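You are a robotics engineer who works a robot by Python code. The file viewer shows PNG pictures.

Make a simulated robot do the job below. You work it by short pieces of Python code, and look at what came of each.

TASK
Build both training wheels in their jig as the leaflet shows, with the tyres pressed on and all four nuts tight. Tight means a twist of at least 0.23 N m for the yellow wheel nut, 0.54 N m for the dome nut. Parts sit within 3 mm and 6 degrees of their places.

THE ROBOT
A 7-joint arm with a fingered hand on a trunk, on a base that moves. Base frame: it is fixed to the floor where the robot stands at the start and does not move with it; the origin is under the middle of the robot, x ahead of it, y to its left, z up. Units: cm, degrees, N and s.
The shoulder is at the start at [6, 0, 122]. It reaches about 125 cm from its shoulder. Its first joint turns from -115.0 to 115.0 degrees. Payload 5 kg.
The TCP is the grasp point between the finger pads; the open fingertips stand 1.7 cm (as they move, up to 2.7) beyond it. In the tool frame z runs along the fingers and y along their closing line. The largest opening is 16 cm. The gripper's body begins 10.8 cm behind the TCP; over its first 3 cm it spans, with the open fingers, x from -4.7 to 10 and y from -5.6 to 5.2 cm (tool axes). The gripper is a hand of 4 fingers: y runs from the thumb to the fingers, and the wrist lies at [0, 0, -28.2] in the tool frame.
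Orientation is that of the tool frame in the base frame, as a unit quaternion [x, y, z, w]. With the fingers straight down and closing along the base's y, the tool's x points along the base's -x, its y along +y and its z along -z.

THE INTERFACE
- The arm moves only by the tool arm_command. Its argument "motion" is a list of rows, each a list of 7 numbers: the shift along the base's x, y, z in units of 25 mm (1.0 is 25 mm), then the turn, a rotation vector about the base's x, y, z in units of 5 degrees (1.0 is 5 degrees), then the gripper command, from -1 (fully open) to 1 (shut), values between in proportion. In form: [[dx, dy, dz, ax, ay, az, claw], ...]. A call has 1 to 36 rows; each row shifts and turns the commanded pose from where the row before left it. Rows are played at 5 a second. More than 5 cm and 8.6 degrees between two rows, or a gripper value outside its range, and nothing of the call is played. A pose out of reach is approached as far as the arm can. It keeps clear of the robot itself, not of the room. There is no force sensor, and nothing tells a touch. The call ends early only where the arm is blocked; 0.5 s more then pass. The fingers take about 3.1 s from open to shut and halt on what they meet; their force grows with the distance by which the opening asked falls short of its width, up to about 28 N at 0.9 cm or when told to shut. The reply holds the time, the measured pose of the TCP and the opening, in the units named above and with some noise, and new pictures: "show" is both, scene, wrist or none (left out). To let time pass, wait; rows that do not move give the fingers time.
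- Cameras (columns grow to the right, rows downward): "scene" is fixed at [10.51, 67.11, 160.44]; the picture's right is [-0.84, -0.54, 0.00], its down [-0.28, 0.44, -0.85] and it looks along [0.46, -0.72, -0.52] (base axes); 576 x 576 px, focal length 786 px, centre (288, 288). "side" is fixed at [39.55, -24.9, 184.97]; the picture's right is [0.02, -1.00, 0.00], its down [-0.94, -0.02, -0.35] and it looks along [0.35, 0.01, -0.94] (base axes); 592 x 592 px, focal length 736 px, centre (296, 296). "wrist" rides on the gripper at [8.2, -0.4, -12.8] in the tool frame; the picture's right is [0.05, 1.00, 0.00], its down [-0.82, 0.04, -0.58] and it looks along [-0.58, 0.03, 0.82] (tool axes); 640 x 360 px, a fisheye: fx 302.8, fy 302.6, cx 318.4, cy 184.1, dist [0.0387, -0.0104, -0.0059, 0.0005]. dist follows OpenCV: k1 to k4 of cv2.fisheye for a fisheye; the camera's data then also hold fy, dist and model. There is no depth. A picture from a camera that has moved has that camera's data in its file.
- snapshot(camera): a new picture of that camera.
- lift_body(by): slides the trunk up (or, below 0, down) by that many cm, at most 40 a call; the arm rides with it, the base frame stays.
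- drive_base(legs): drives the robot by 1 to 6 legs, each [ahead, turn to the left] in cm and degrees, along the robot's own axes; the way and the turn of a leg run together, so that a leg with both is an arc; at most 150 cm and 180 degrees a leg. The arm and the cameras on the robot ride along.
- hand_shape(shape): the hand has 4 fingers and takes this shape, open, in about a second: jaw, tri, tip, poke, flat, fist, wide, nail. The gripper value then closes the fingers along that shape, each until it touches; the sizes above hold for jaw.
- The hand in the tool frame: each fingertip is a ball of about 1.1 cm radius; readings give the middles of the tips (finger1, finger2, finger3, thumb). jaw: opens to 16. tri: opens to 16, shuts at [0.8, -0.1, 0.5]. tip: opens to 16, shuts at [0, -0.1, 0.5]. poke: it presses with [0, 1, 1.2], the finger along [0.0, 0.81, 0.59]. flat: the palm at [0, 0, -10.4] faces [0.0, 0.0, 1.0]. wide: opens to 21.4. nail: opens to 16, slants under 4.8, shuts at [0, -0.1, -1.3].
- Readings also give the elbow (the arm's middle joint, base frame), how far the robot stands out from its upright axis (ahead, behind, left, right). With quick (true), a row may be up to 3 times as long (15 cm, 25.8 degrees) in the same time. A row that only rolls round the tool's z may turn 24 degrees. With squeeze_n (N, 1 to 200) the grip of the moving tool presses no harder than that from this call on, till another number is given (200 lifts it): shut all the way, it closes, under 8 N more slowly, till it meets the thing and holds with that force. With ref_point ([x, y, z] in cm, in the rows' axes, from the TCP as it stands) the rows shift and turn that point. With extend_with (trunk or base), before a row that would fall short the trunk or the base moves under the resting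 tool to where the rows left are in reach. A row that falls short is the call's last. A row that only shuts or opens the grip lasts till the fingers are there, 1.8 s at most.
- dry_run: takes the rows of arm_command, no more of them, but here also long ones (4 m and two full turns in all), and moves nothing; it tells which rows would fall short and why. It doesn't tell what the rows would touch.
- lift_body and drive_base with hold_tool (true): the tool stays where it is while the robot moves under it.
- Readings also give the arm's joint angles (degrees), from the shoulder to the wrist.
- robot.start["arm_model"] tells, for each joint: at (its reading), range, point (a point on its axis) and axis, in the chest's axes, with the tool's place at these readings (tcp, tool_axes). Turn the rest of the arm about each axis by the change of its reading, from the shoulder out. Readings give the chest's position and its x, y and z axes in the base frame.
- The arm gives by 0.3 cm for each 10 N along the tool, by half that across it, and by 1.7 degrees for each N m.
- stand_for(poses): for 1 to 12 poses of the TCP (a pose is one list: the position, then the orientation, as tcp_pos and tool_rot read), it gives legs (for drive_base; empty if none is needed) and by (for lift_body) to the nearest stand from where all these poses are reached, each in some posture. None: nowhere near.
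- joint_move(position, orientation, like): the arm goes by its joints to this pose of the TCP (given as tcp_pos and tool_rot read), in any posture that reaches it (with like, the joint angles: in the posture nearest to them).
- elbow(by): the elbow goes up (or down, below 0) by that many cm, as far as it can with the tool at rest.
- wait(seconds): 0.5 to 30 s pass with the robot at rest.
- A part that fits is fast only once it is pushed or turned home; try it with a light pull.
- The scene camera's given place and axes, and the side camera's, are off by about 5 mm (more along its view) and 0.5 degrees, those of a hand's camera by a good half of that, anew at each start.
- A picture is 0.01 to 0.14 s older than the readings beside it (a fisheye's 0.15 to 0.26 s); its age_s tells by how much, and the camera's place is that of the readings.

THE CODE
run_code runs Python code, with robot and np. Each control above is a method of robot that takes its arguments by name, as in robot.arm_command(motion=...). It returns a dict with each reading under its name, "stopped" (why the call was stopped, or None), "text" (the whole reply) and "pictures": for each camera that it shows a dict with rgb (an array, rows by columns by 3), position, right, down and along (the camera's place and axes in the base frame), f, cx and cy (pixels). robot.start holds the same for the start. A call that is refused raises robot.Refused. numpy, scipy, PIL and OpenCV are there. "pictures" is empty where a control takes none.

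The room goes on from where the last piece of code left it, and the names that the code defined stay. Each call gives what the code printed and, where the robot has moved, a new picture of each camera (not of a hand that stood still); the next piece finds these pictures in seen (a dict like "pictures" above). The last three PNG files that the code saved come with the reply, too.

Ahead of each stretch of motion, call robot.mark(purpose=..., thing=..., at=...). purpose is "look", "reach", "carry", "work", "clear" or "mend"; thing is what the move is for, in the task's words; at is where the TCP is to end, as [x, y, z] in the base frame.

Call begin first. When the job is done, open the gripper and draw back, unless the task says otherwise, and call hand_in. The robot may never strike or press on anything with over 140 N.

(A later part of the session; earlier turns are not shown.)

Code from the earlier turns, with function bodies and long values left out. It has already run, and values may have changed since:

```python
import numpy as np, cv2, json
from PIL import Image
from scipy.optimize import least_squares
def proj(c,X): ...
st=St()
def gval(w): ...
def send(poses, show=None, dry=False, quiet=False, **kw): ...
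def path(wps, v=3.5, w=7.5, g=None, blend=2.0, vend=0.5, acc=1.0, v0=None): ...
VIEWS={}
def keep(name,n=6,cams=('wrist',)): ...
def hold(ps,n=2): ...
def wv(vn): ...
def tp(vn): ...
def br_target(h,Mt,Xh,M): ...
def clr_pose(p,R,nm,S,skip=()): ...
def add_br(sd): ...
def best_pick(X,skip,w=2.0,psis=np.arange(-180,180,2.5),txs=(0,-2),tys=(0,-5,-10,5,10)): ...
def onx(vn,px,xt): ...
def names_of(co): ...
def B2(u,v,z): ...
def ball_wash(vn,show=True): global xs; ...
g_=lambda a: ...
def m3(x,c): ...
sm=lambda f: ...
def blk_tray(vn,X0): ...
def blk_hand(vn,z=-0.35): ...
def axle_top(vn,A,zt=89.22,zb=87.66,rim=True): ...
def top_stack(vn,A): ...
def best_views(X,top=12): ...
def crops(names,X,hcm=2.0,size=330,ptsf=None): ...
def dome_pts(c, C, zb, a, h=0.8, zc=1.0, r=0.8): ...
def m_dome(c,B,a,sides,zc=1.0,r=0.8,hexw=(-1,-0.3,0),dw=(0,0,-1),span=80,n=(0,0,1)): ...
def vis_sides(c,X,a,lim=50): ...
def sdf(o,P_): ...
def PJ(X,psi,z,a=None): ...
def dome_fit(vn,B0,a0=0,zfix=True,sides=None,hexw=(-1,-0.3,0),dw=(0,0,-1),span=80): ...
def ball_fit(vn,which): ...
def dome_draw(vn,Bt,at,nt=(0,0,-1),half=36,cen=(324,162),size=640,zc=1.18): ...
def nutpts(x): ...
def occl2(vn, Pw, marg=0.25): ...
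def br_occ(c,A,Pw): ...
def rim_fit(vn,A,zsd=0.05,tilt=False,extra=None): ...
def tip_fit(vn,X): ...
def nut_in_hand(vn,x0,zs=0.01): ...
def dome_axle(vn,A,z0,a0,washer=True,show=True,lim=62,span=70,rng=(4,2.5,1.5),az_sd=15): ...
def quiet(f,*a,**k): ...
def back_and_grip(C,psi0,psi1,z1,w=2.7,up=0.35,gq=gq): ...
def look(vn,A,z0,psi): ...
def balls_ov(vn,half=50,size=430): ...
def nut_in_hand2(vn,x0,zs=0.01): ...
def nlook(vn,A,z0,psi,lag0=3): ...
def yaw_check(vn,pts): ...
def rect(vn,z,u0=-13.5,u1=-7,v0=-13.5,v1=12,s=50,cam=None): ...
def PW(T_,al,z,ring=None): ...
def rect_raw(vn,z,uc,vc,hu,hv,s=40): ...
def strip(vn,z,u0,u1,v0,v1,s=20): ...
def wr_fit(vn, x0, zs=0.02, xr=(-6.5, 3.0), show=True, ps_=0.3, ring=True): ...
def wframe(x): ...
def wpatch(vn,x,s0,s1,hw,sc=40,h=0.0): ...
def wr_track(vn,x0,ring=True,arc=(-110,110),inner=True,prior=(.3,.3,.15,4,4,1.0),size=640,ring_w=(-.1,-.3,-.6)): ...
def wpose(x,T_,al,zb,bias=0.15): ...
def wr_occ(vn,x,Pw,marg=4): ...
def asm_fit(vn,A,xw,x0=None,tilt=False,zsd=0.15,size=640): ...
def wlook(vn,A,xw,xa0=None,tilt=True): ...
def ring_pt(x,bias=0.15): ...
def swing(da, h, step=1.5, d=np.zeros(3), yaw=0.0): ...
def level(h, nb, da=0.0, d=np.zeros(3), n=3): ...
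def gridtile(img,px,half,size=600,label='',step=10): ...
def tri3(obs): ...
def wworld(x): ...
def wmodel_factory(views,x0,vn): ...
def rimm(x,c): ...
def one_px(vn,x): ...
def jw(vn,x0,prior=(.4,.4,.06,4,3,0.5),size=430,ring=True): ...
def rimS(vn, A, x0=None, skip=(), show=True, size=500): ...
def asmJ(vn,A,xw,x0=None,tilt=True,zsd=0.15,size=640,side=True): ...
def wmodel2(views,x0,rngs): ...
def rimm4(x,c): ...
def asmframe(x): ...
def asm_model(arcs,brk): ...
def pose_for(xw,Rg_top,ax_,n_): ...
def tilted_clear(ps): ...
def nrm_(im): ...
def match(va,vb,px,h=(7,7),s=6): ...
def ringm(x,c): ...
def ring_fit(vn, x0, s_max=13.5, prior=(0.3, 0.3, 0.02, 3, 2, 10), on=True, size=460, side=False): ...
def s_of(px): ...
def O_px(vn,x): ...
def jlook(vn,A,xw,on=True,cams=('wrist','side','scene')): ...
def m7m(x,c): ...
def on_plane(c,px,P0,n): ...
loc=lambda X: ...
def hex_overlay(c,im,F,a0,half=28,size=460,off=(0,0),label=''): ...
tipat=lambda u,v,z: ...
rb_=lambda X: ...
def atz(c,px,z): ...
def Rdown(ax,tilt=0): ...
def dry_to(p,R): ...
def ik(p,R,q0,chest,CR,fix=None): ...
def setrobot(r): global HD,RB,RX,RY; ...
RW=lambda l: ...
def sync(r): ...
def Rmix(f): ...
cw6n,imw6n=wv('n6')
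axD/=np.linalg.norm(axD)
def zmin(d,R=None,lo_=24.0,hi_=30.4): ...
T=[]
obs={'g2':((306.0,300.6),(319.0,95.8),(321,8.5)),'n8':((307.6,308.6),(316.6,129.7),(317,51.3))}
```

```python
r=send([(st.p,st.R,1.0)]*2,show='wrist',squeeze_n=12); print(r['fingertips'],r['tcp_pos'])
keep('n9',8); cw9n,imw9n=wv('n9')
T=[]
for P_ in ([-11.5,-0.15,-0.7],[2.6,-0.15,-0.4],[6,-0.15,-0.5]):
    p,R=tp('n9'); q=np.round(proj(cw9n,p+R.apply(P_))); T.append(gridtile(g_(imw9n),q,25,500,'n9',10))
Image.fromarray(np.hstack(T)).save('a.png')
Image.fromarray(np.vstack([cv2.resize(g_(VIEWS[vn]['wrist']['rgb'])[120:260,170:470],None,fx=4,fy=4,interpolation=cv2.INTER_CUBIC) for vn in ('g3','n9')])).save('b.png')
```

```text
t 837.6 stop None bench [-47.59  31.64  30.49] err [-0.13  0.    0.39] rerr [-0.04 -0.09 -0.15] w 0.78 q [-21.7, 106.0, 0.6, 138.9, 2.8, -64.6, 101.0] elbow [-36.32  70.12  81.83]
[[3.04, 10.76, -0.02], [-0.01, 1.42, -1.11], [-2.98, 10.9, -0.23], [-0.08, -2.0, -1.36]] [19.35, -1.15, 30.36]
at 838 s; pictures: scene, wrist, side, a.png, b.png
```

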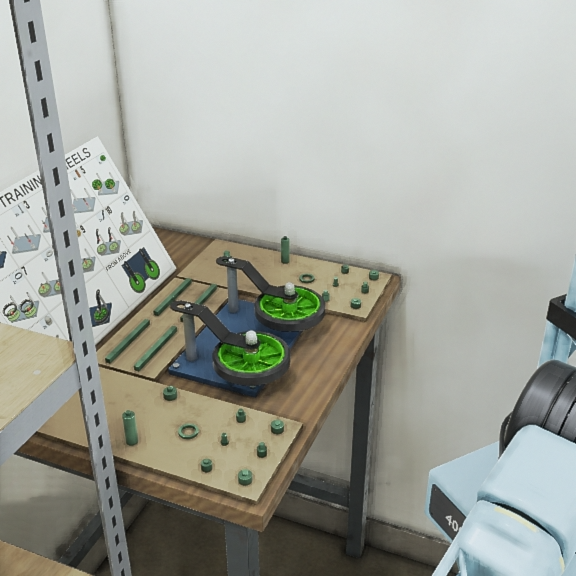

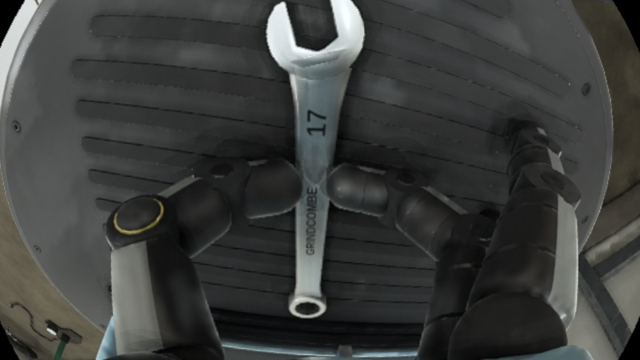

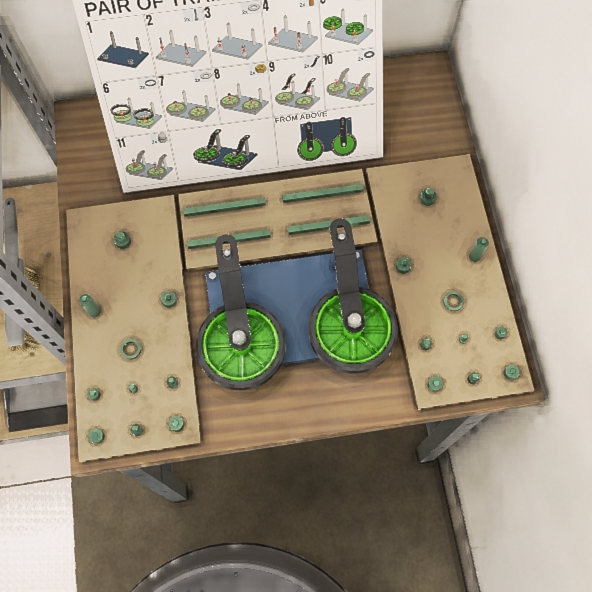

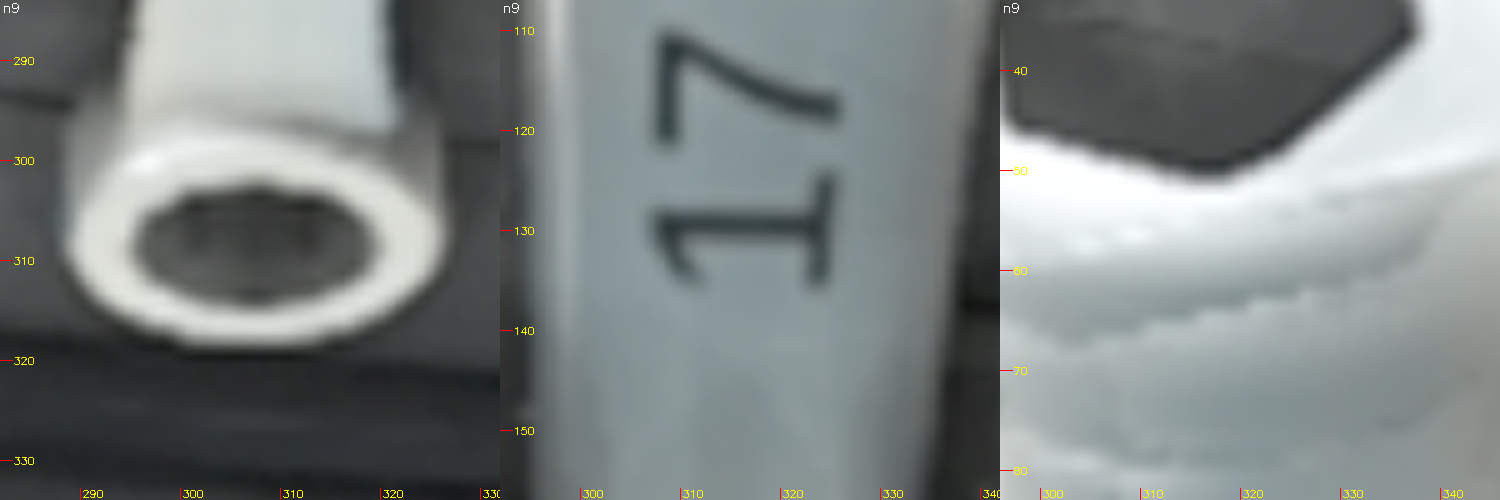

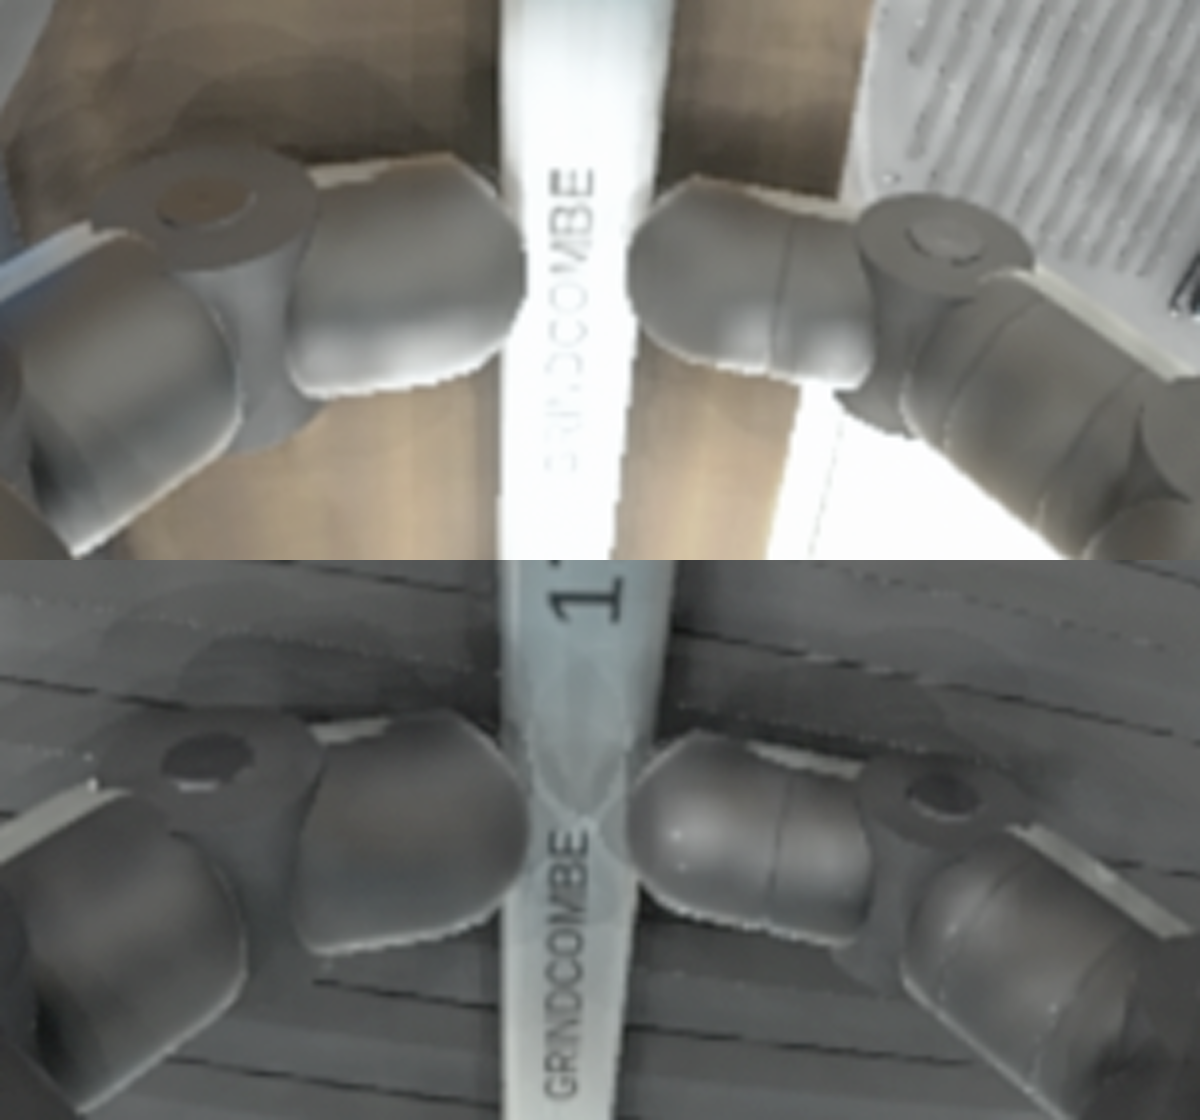

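```python
st.p=st.p+[0,0,0.22]
ps=[(st.p+[0,0,dz],st.R,1.0) for dz in (0.2,0.5,0.8)]
r=send(hold(ps,4),show='wrist'); print(r['fingertips'],r['tcp_pos'])
keep('o1',8); cwo,imwo=wv('o1')
T=[]
for P_ in ([-11.5,-0.15,-0.7],[2.6,-0.15,-0.4],[6,-0.15,-0.5]):
    p,R=tp('o1'); q=np.round(proj(cwo,p+R.apply(P_))); T.append(gridtile(g_(imwo),q,25,500,'o1',10))
Image.fromarray(np.hstack(T)).save('a.png')
Image.fromarray(cv2.resize(g_(imwo),None,fx=2,fy=2,interpolation=cv2.INTER_CUBIC)).save('b.png')
```

```text
t 839.2 stop None bench [-47.63  31.72  31.27] err [-0.19  0.07  0.15] rerr [0.02 0.02 0.04] w 0.74 q [-21.5, 105.4, 0.6, 139.9, 2.8, -64.9, 100.9] elbow [-36.03  69.9   82.43]
[[3.05, 10.2, 0.22], [-0.01, 1.42, -1.11], [-3.02, 10.12, 0.24], [-0.08, -2.0, -1.36]] [19.32, -0.94, 31.13]
at 839 s; pictures: scene, wrist, side, a.png, b.png
```

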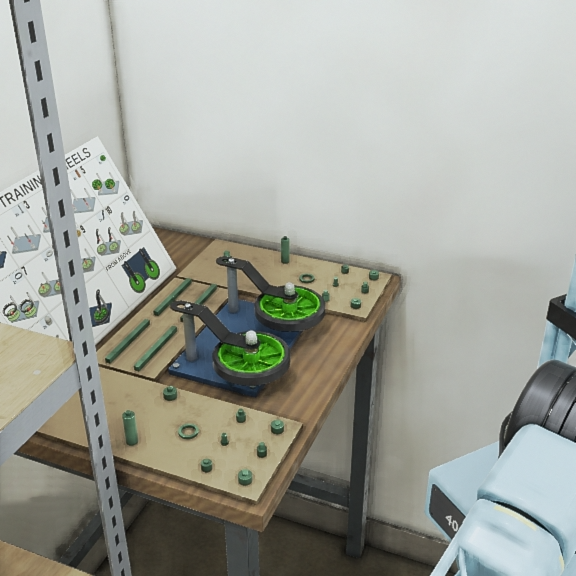

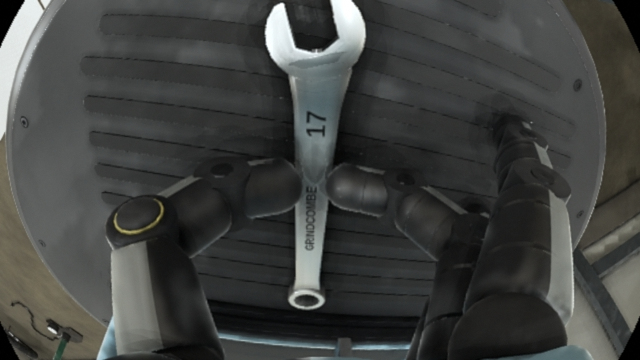

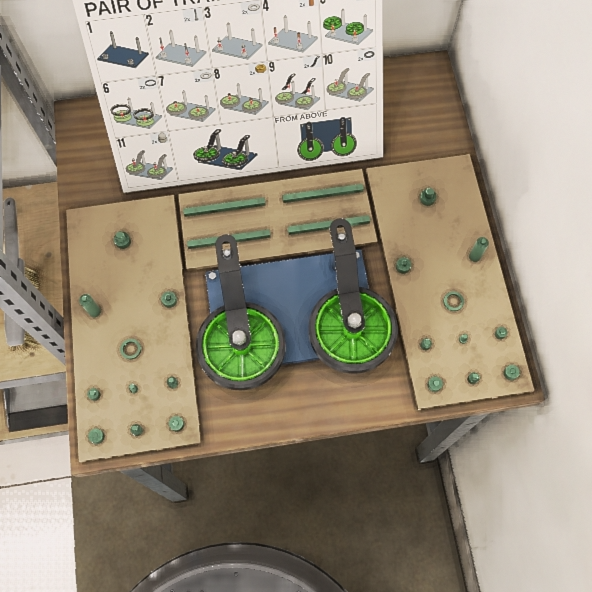

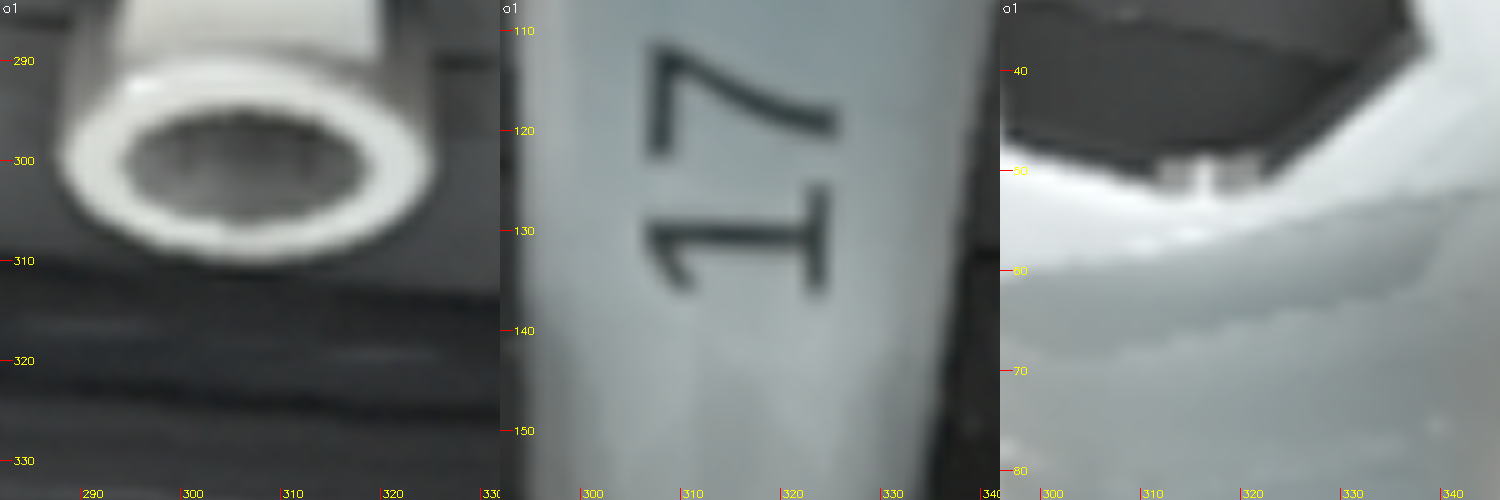

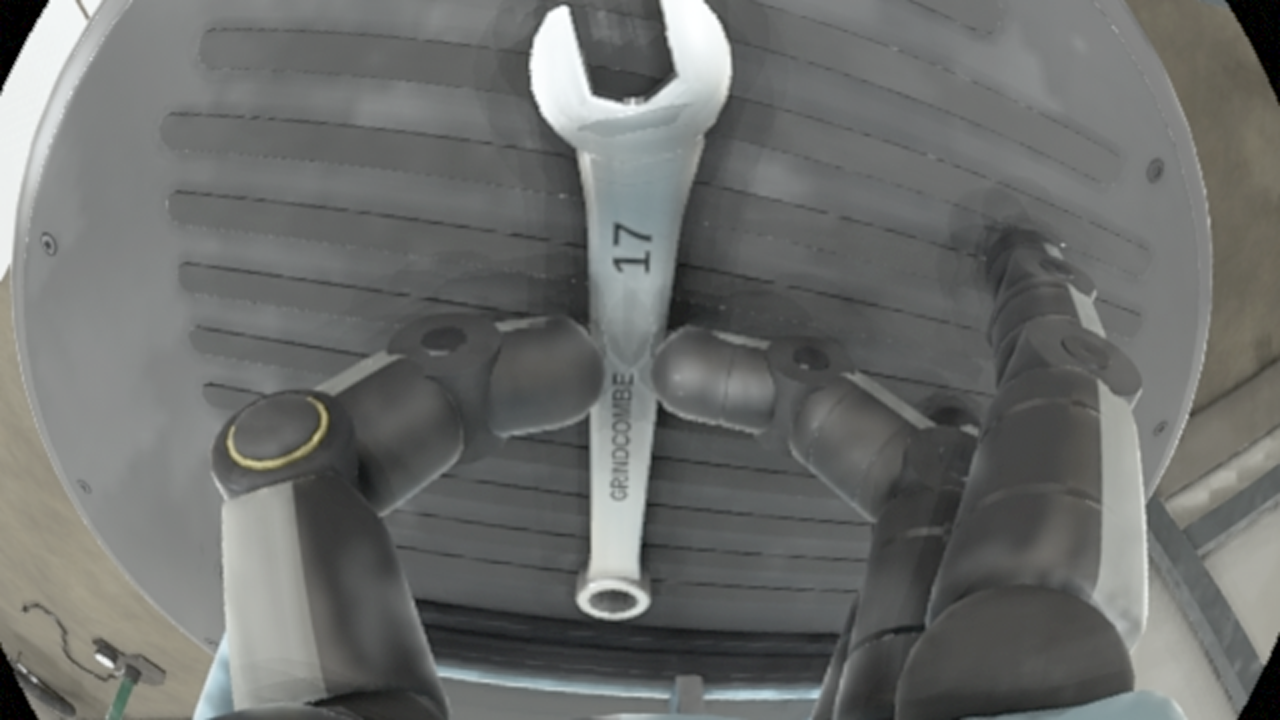

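```python
def pose3(vn,a,b,c_):
    c,im=wv(vn); p,R=tp(vn)
    def f(x):
        Rg,ax,n,sd=wframe([x[0],x[1],x[2],x[3],x[4],0]); P_=np.array([Rg+0.35*n,Rg+14.08*ax,Rg+17.64*ax+0.12*n+x[5]*sd])
        return (proj(c,p+R.apply(P_))-np.array([a,b,c_])).ravel()
    s=least_squares(f,[-11.5,-0.2,-0.4,0,0,0]); return np.round(s.x,2)
print('g2',pose3('g2',*obs['g2'])); print('n8',pose3('n8',*obs['n8'])); print('o1',pose3('o1',(306.5,300.2),(315.8,130.6),(317,53.3)))
# top view of the wrench from n7 and n6
def topdown(vn,ring,ax,z,sc=50,lo=(-2.5,-3),hi=(21.5,3)):
    c,im=wv(vn); s=np.arange(lo[0],hi[0],1/sc); t=np.arange(hi[1],lo[1],-1/sc); sdv=np.cross([0,0,1.],ax)
    P_=ring*[1,1,0]+[0,0,z]+s[None,:,None]*ax+t[:,None,None]*sdv; q=proj(c,P_).astype(np.float32); return cv2.remap(im,q[...,0],q[...,1],cv2.INTER_CUBIC)
c,im=wv('n8'); p,R=tp('n8'); zt=p[2]+0.41; rg=atz(c,obs['n8'][0],zt+0.35); on=atz(c,obs['n8'][1],zt); ax_=(on-rg)*[1,1,0]; ax_/=np.linalg.norm(ax_)
A_=topdown('n8',rg,ax_,zt+0.1,60); c,im=wv('n6'); rg6=atz(c,(302.5,308.5),30.95); on6=atz(c,(308.4,224.0),30.6); a6=(on6-rg6)*[1,1,0]; print(np.linalg.norm(a6)); a6/=np.linalg.norm(a6)
B_=topdown('n6',rg6,a6,30.7,60); im_=np.vstack([g_(A_),g_(B_)])
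for s in range(-2,22): cv2.line(im_,(int((s+2.5)*60),0),(int((s+2.5)*60),10),(255,0,0),1); cv2.putText(im_,str(s),(int((s+2.5)*60)+2,22),0,0.45,(255,255,0),1)
Image.fromarray(im_).save('a.png')
```

```text
g2 [-9.64 -0.19 -0.8   0.52  0.11 -0.15]
n8 [-11.39  -0.15  -0.4   -0.13   0.05  -0.16]
o1 [-11.41  -0.2   -0.29   0.12  -3.28  -0.14]
13.996572638809083
at 839 s; pictures: a.png
```

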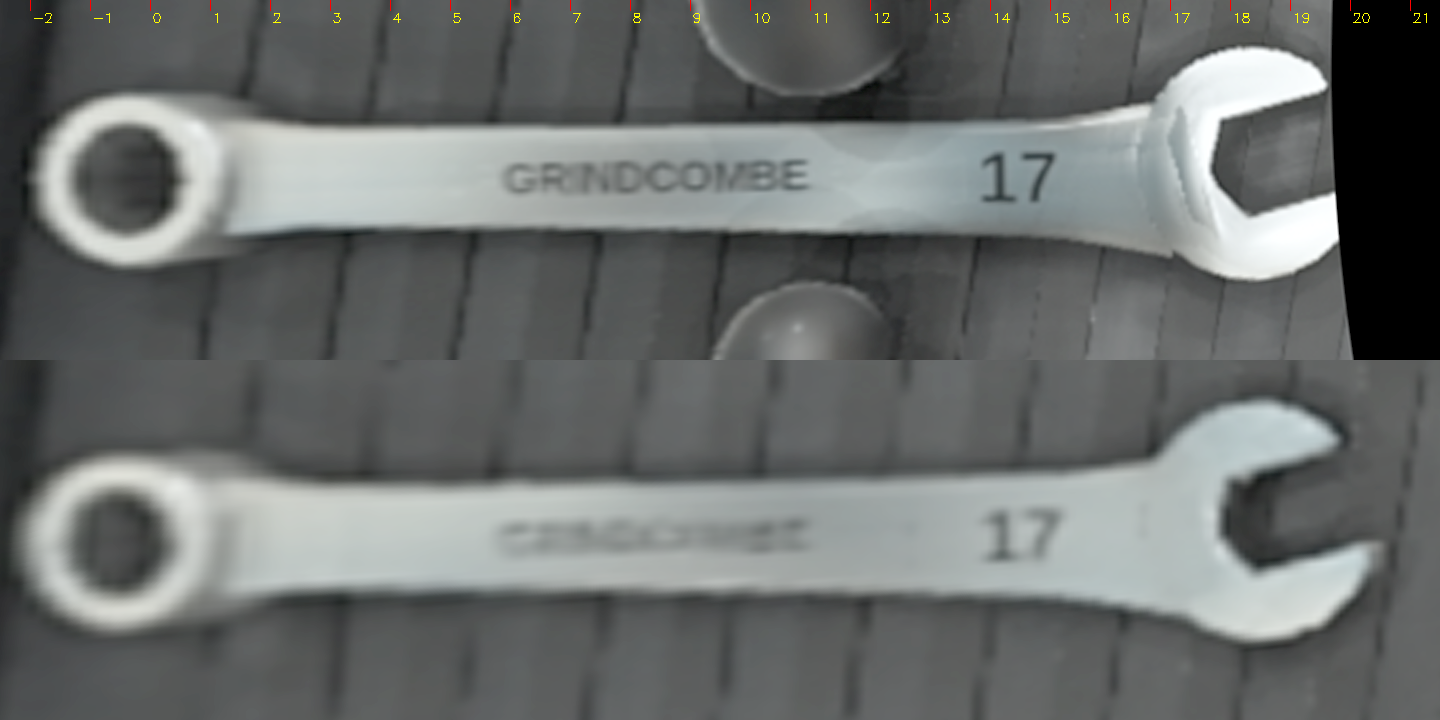

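```python
z0=st.p[2]-0.8; P0=st.p*[1,1,0]; P1=P0-axD*1.68
ps=[(P0+[0,0,z0+dz],st.R,1.0) for dz in (0.5,0.2,0.0,0.0)]
r=send(ps,quiet=True); print(r['stopped'],r['tcp_pos'])
g=gval(2.7); r=send([(st.p,st.R,g)],quiet=True); print(r['stopped'],r['tcp_pos'],r['width'],r['fingertips'])
ps=[(P0+(P1-P0)*f+[0,0,z0+dz],st.R,g) for f,dz in ((0.25,0.05),(0.6,0.05),(0.9,0.0),(1,-0.15))]
print(send(ps,dry=True)[:150])
r=send(hold(ps,3),show='wrist'); print(r['tcp_pos'],r['fingertips'])
keep('o2',8); cwo,imwo=wv('o2')
def three(vn,x):
    c,im=wv(vn); p,R=tp(vn); Rg,ax,n,sd=wframe(x); T=[]
    for P_ in (Rg+0.35*n,Rg+14.08*ax,Rg+17.3*ax):
        T.append(gridtile(g_(im),np.round(proj(c,p+R.apply(P_))),25,500,vn,10))
    return np.hstack(T)
Image.fromarray(three('o2',[-9.7,-0.2,-0.4,0,0,0])).save('a.png')
```

```text
None [19.32, -0.94, 31.09]
None [19.32, -0.94, 31.12] 2.76 [[3.1, 12.36, -1.37], [0.0, 2.42, -1.2], [-2.93, 12.45, -1.48], [-0.04, -2.71, -1.43]]
every row is in reach
fingertips at the last pose, as now bent (base frame): [[31.4, -4.1, 32.8], [21.0, -3.5, 32.3], [29.4, -9.8, 32.9], [16.2, -1.7,
t 843.0 stop None bench [-48.48  30.12  31.12] err [-0.17 -0.07  0.95] rerr [-0.11  0.07 -0.05] w 2.79 q [-22.1, 107.8, 1.0, 139.8, 3.2, -67.3, 101.2] elbow [-36.57  69.61  80.46]
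[18.78, -2.6, 30.97] [[3.05, 12.44, -1.48], [0.0, 2.42, -1.2], [-2.93, 12.45, -1.48], [-0.04, -2.71, -1.43]]
at 843 s; pictures: scene, wrist, side, a.png
```

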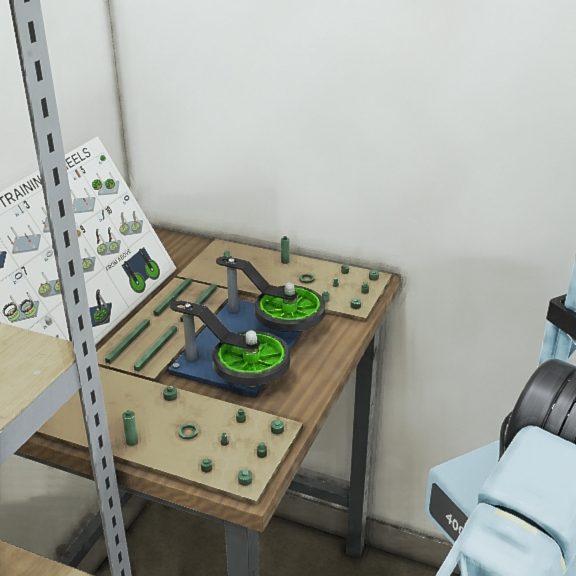

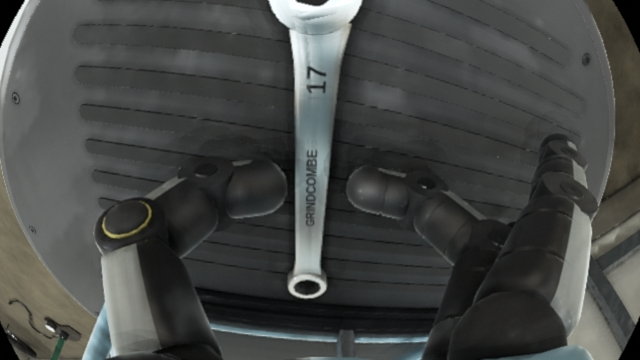

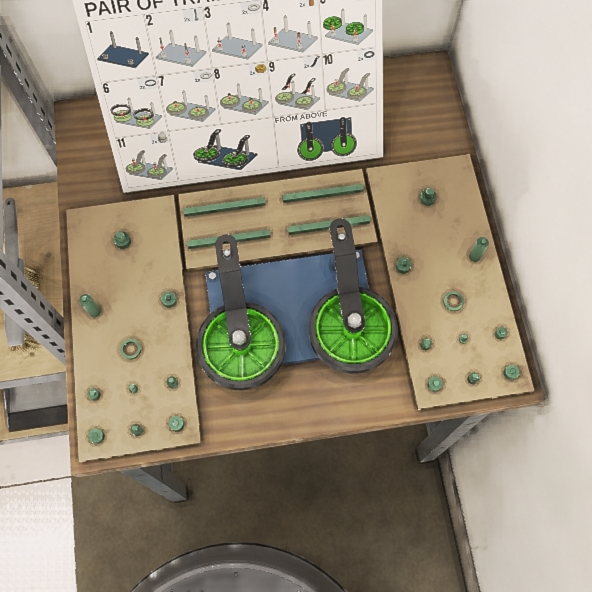

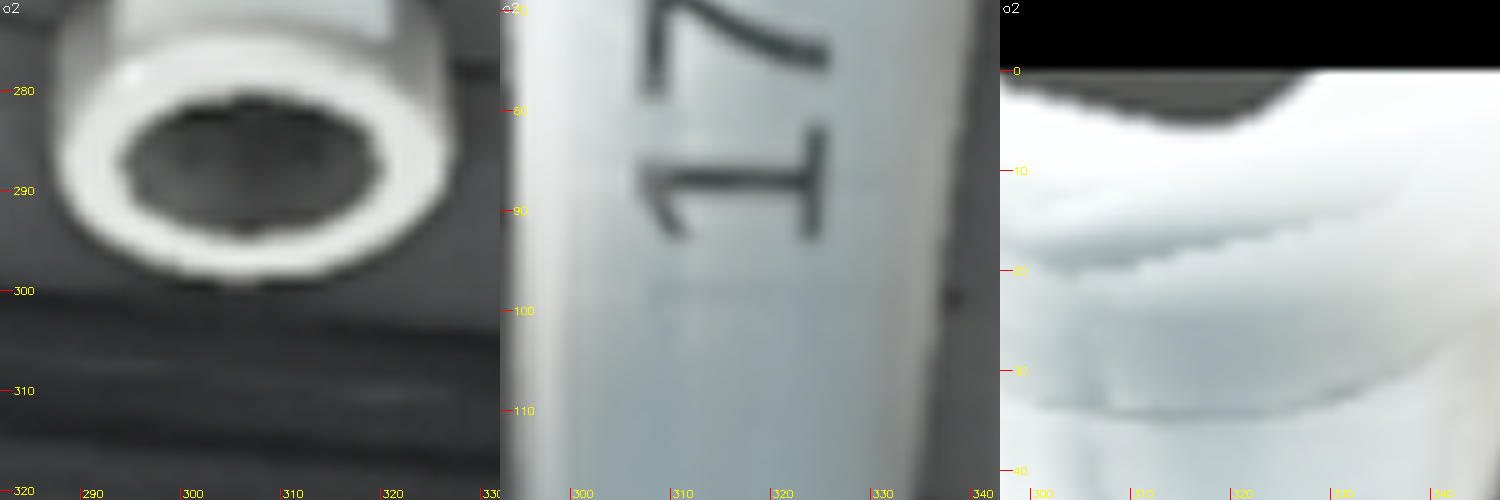

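```python
print(pose3('o2',(307.2,287.6),(315.8,87.0),(316.5,5.9)))
st.p=st.p*[1,1,0]+[0,0,31.0]
P0=st.p*[1,1,0]-axD*(-0.05)+st.R.apply([0,0.05,0])*[1,1,0]
for zt in (30.3,30.2,30.1,30.0,29.9):
    ps=[(P0+[0,0,z],st.R,st.g) for z in (30.7,30.4,zt)]; print(zt,send(ps,dry=True)[:90].split('\n')[0])
ps=[(P0+[0,0,z],st.R,st.g) for z in (30.7,30.4,30.15)]
r=send(hold(ps,3),show='wrist'); print(r['tcp_pos'],r['fingertips'])
keep('o3',8); Image.fromarray(three('o3',[-9.7,-0.2,-0.4,0,0,0])).save('a.png')
```

```text
[-9.58 -0.26  0.25 -0.28 -0.04 -0.13]
30.3 every row is in reach
30.2 every row is in reach
30.1 every row is in reach
30.0 would fall short: row 3 (row 3: the arm would meet the robot's body; short by 0.4 cm and 0
29.9 would fall short: row 3 (row 3: the arm would meet the robot's body; short by 0.5 cm and 0
t 844.3 stop None bench [-48.44  30.19  30.44] err [-0.22 -0.02  0.29] rerr [-0.11  0.1   0.01] w 2.79 q [-21.9, 108.2, 1.0, 138.9, 3.1, -66.7, 101.1] elbow [-36.32  69.39  80.42]
[18.77, -2.67, 30.33] [[3.05, 12.44, -1.48], [0.0, 2.42, -1.2], [-2.93, 12.45, -1.48], [-0.04, -2.71, -1.43]]
at 844 s; pictures: scene, wrist, side, a.png
```

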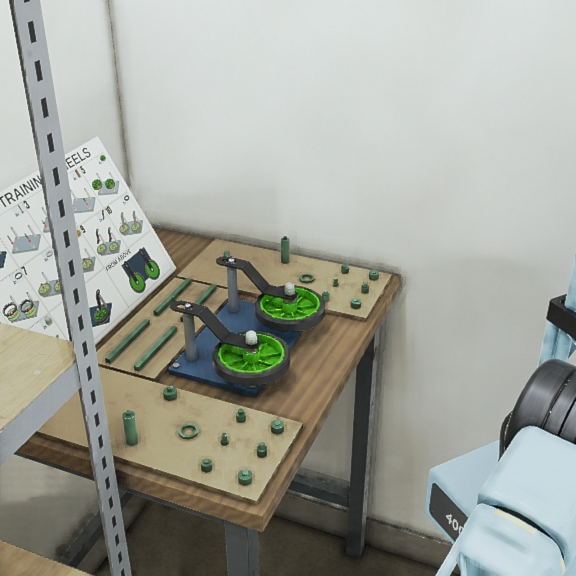

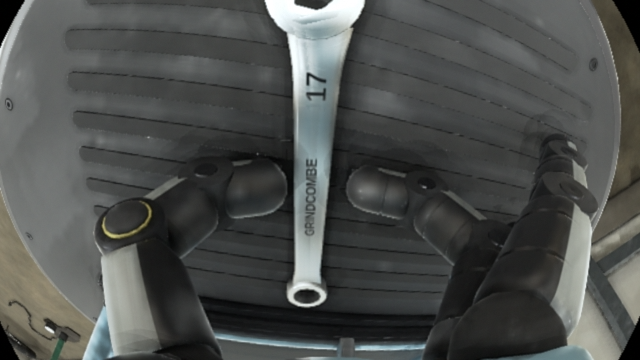

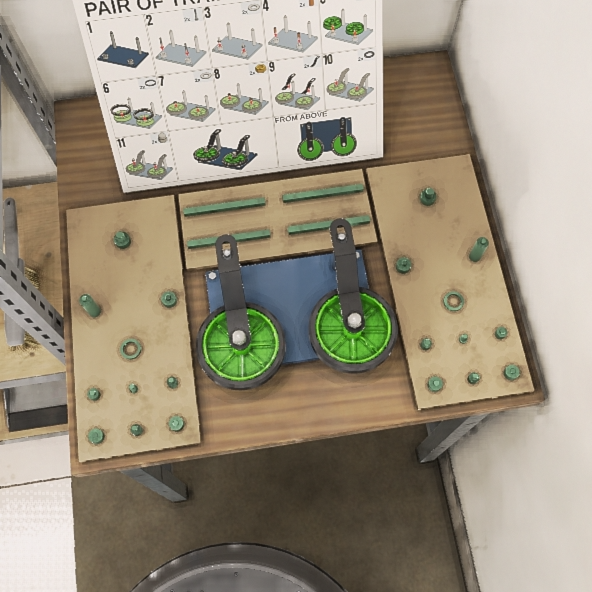

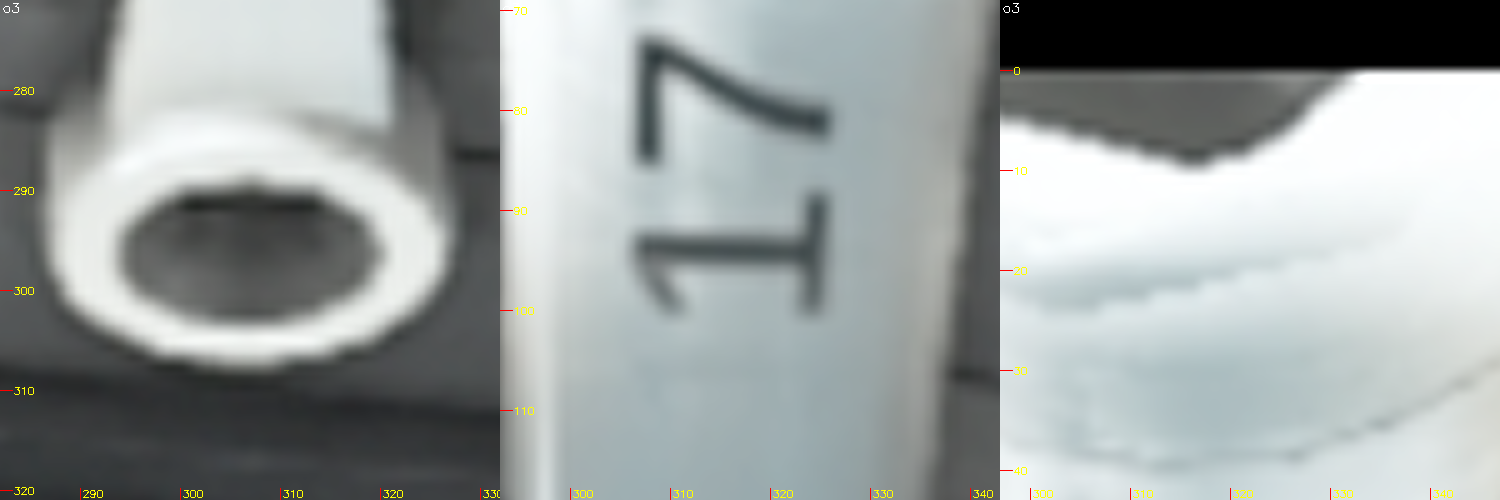

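```python
x_o3=pose3('o3',(306.9,296.0),(315.6,93.8),(316.5,10.0)); print(x_o3)
r=send([(st.p,st.R,1.0)]*2,quiet=True,squeeze_n=12); print(r['width'],r['fingertips'],r['tcp_pos'])
st.p=st.p*[1,1,0]+[0,0,30.33]
ps=[(st.p+[0,0,dz],st.R,1.0) for dz in (0.2,0.6,1.1,1.5)]
r=send(hold(ps,4),show='wrist'); print(r['fingertips'],r['tcp_pos'])
keep('o4',8); Image.fromarray(three('o4',[-9.7,-0.2,-0.4,0,0,0])).save('a.png')
def hp(im):
    g=cv2.resize(im.astype(np.float32).mean(2),None,fx=3,fy=3,interpolation=cv2.INTER_CUBIC); return g
def setref(vn,x):
    global WREF
    c,im=wv(vn); p,R=tp(vn); Rg,ax,n,sd=wframe(x); pts=[]
    for l,h,kind in (((0,0,0.35),(17,10),'g'),((6.9,0,0),(7,11),'d'),((10.3,0,0),(6,9),'d'),((14.08,0,0),(11,7),'d'),((14.8,0,0),(11,8),'d')):
        pts.append((np.array(l),proj(c,p+R.apply(Rg+l[0]*ax+l[1]*sd+l[2]*n)),h,kind))
    WREF=dict(g=hp(im),d=nrm_(im),pts=pts,x=np.array(x,float))
def trk(vn,x0=None,prior=(.5,.5,.3,8,6),say=True):
    c,im=wv(vn); p,R=tp(vn); I=dict(g=hp(im),d=nrm_(im)); x0=np.array(WREF['x'] if x0 is None else x0,float); ob=[]
    P3=lambda x,l:(lambda Rg,ax,n,sd:p+R.apply(Rg+l[0]*ax+l[1]*sd+l[2]*n))(*wframe(np.r_[x[:5],x0[5]]))
    for l,q,h,kind in WREF['pts']:
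        T=cv2.getRectSubPix(WREF[kind],(h[0]*6+1,h[1]*6+1),(float(q[0]*3+1),float(q[1]*3+1))); q0=proj(c,P3(x0,l)); s=14
        rot=-(x0[3]-WREF['x'][3]); T=cv2.warpAffine(T,cv2.getRotationMatrix2D((h[0]*3,h[1]*3),rot,1),T.shape[::-1],borderMode=cv2.BORDER_REPLICATE)
        S=cv2.getRectSubPix(I[kind],((h[0]+s)*6+1,(h[1]+s)*6+1),(float(q0[0]*3+1),float(q0[1]*3+1)))
        cc=cv2.matchTemplate(S,T,cv2.TM_CCOEFF_NORMED); j,i=np.unravel_index(cc.argmax(),cc.shape)
        if 0<i<cc.shape[1]-1 and 0<j<cc.shape[0]-1 and cc.max()>0.55:
            sub=lambda a,b,c_:0.5*(a-c_)/(a-2*b+c_); ob.append((l,q0+np.array([i+sub(*cc[j,i-1:i+2])-s*3,j+sub(*cc[j-1:j+2,i])-s*3])/3,cc.max()))
    f=lambda x:np.r_[np.concatenate([proj(c,P3(x,l))-q for l,q,_ in ob]),(x-x0[:5])/np.array(prior)*0.3]
    s=least_squares(f,x0[:5],loss='cauchy',f_scale=0.5); x=np.r_[s.x,x0[5]]
    if say: print(vn,'wrench',np.round(x,2).tolist(),'n',len(ob),'cc',[round(float(o[2]),2) for o in ob],'res %.2f'%np.abs(s.fun[:-5]).max())
    return x
setref('o3',np.r_[x_o3[:5],2.0]); x_=trk('o2',[-9.58,-0.26,0.25,-0.3,0,2]); x_=trk('o4')
```

```text
[-9.73 -0.26 -0.31 -0.26  0.39 -0.13]
0.77 [[2.97, 10.85, -0.27], [-0.02, 1.34, -1.19], [-2.96, 11.01, -0.32], [0.04, -1.94, -1.44]] [18.74, -2.66, 30.35]
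t 848.0 stop None bench [-48.39  30.29  31.92] err [-0.19  0.09  0.09] rerr [ 0.04  0.07 -0.09] w 0.71 q [-22.2, 107.0, 0.9, 141.0, 3.0, -67.6, 101.5] elbow [-36.26  69.96  81.51]
[[3.06, 9.3, 0.46], [-0.02, 1.34, -1.19], [-3.01, 9.51, 0.55], [0.05, -2.03, -1.22]] [18.84, -2.63, 31.87]
code409:5: RuntimeWarning: divide by zero encountered in divide
  g=im.astype(np.float32).mean(2); g=cv2.resize(g,None,fx=3,fy=3,interpolation=cv2.INTER_CUBIC); b=cv2.morphologyEx(g,cv2.MORPH_CLOSE,np.ones((13,13),np.uint8)); return (b-g)/b
code409:5: RuntimeWarning: invalid value encountered in divide
  g=im.astype(np.float32).mean(2); g=cv2.resize(g,None,fx=3,fy=3,interpolation=cv2.INTER_CUBIC); b=cv2.morphologyEx(g,cv2.MORPH_CLOSE,np.ones((13,13),np.uint8)); return (b-g)/b
o2 wrench [-9.63, -0.25, 0.4, -0.25, 0.51, 2.0] n 5 cc [0.99, 0.9, 0.92, 0.97, 0.98] res 0.27
o4 wrench [-9.73, -0.28, -0.26, -0.01, 0.41, 2.0] n 5 cc [0.98, 0.73, 0.95, 0.99, 1.0] res 0.06
at 848 s; pictures: scene, wrist, side, a.png
```

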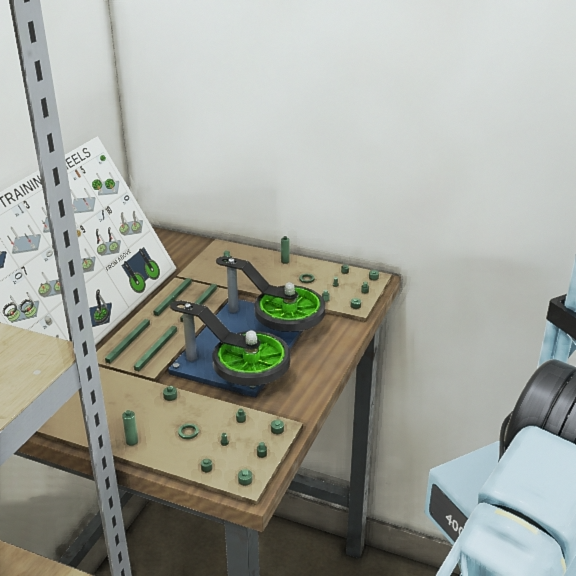

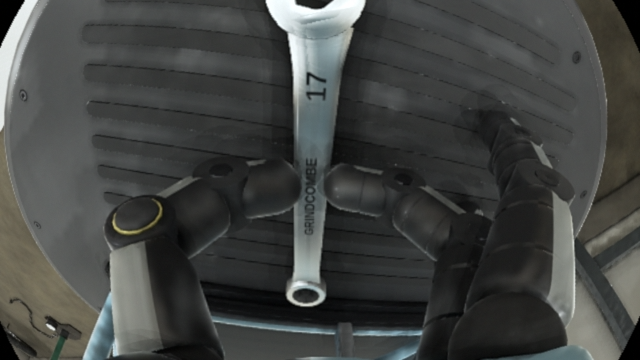

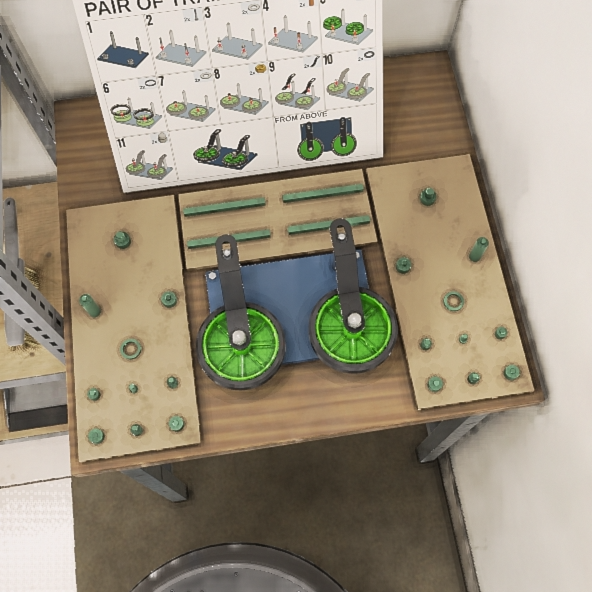

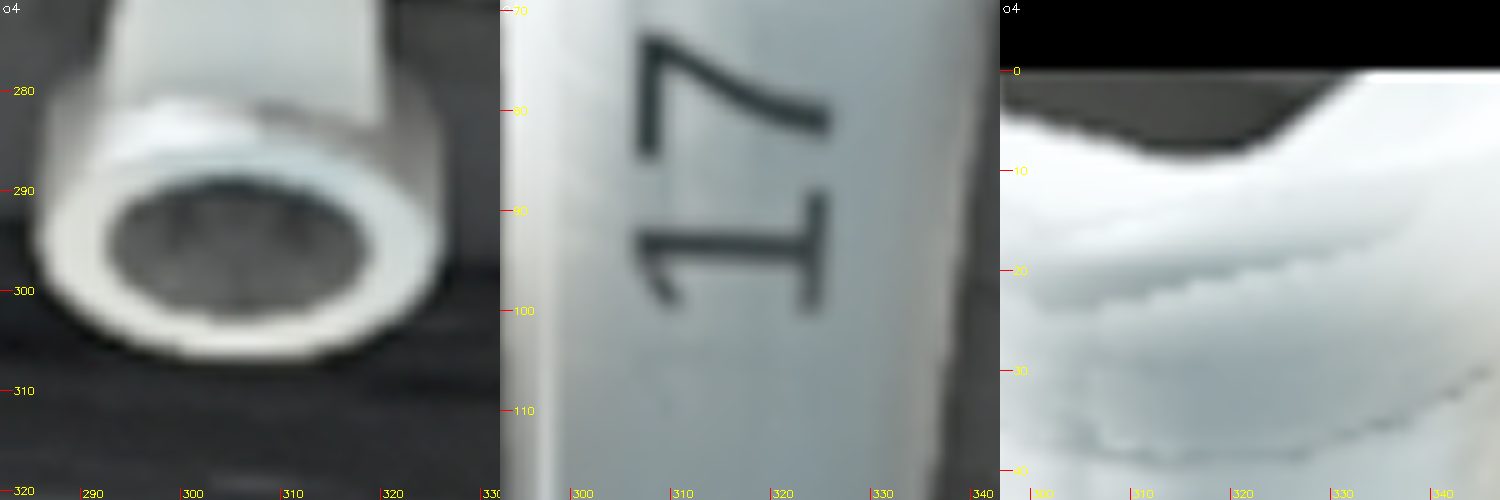

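```python
print([ (k,VIEWS[k]['r']['joint angles']) for k in ('g2','g6')])
p1=st.p+axD*14+[0,0,2.5]
ps=path([(p1,st.R)],v=2.0,acc=0.4,vend=0.3); t=send(ps,dry=True); print(len(ps),t[:60]); assert t.startswith('every row')
r=send(hold(ps,3),show='wrist'); print(r['fingertips'],rb_(np.array(r['elbow'])))
keep('o5',8); xo=trk('o5')
```

```text
[('g2', [-4.7, 48.4, -23.6, 135.4, 94.1, 17.4, 64.1]), ('g6', [10.3, 29.8, 13.1, 141.9, -18.4, 5.6, -33.1])]
12 every row is in reach
fingertips at the last pose, as now be
t 851.1 stop None bench [-41.39  42.32  34.49] err [-0.12 -0.03  0.16] rerr [-0.08  0.06 -0.04] w 0.65 q [-19.8, 87.7, -2.6, 139.7, -0.9, -47.1, 100.9] elbow [-33.13  72.56  96.88]
[[3.06, 9.3, 0.46], [-0.08, 1.33, -1.06], [-3.02, 9.4, 0.51], [0.05, -2.03, -1.22]] [53.2 16.8 96.9]
o5 wrench [-9.74, -0.26, -0.22, -0.02, 0.52, 2.0] n 5 cc [0.88, 0.67, 0.96, 0.98, 0.99] res 0.10
at 851 s; pictures: scene, wrist, side
```

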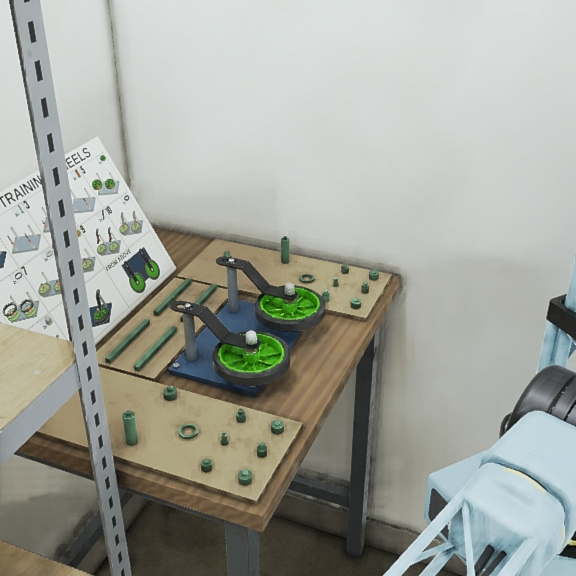

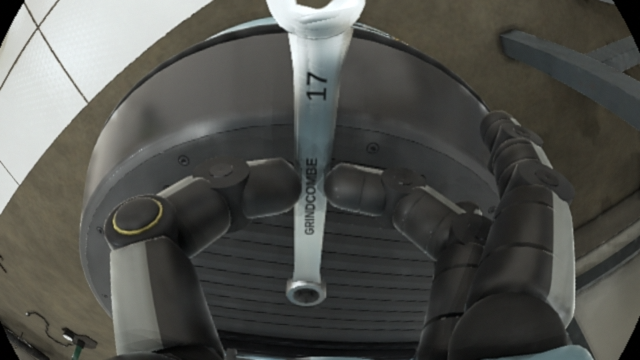

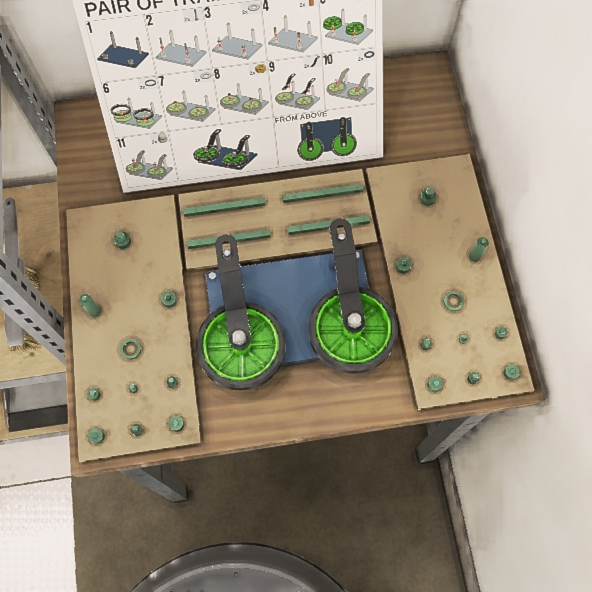

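```python
r=robot.wait(seconds=2.0); st.last=r; print(r['width'],r['fingertips'])
keep('o6',8); xo=trk('o6')
Image.fromarray(np.vstack([cv2.resize(g_(VIEWS[vn]['wrist']['rgb'])[145:225,200:440],None,fx=5,fy=5,interpolation=cv2.INTER_CUBIC) for vn in ('o4','o5','o6')])).save('a.png')
```

```text
0.64 [[3.06, 9.3, 0.46], [0.01, 1.47, -0.97], [-3.02, 9.4, 0.51], [0.07, -1.94, -1.25]]
o6 wrench [-9.73, -0.18, -0.21, -0.06, 0.34, 2.0] n 5 cc [0.82, 0.85, 0.95, 0.98, 0.99] res 0.21
at 853 s; pictures: scene, wrist, side, a.png
```

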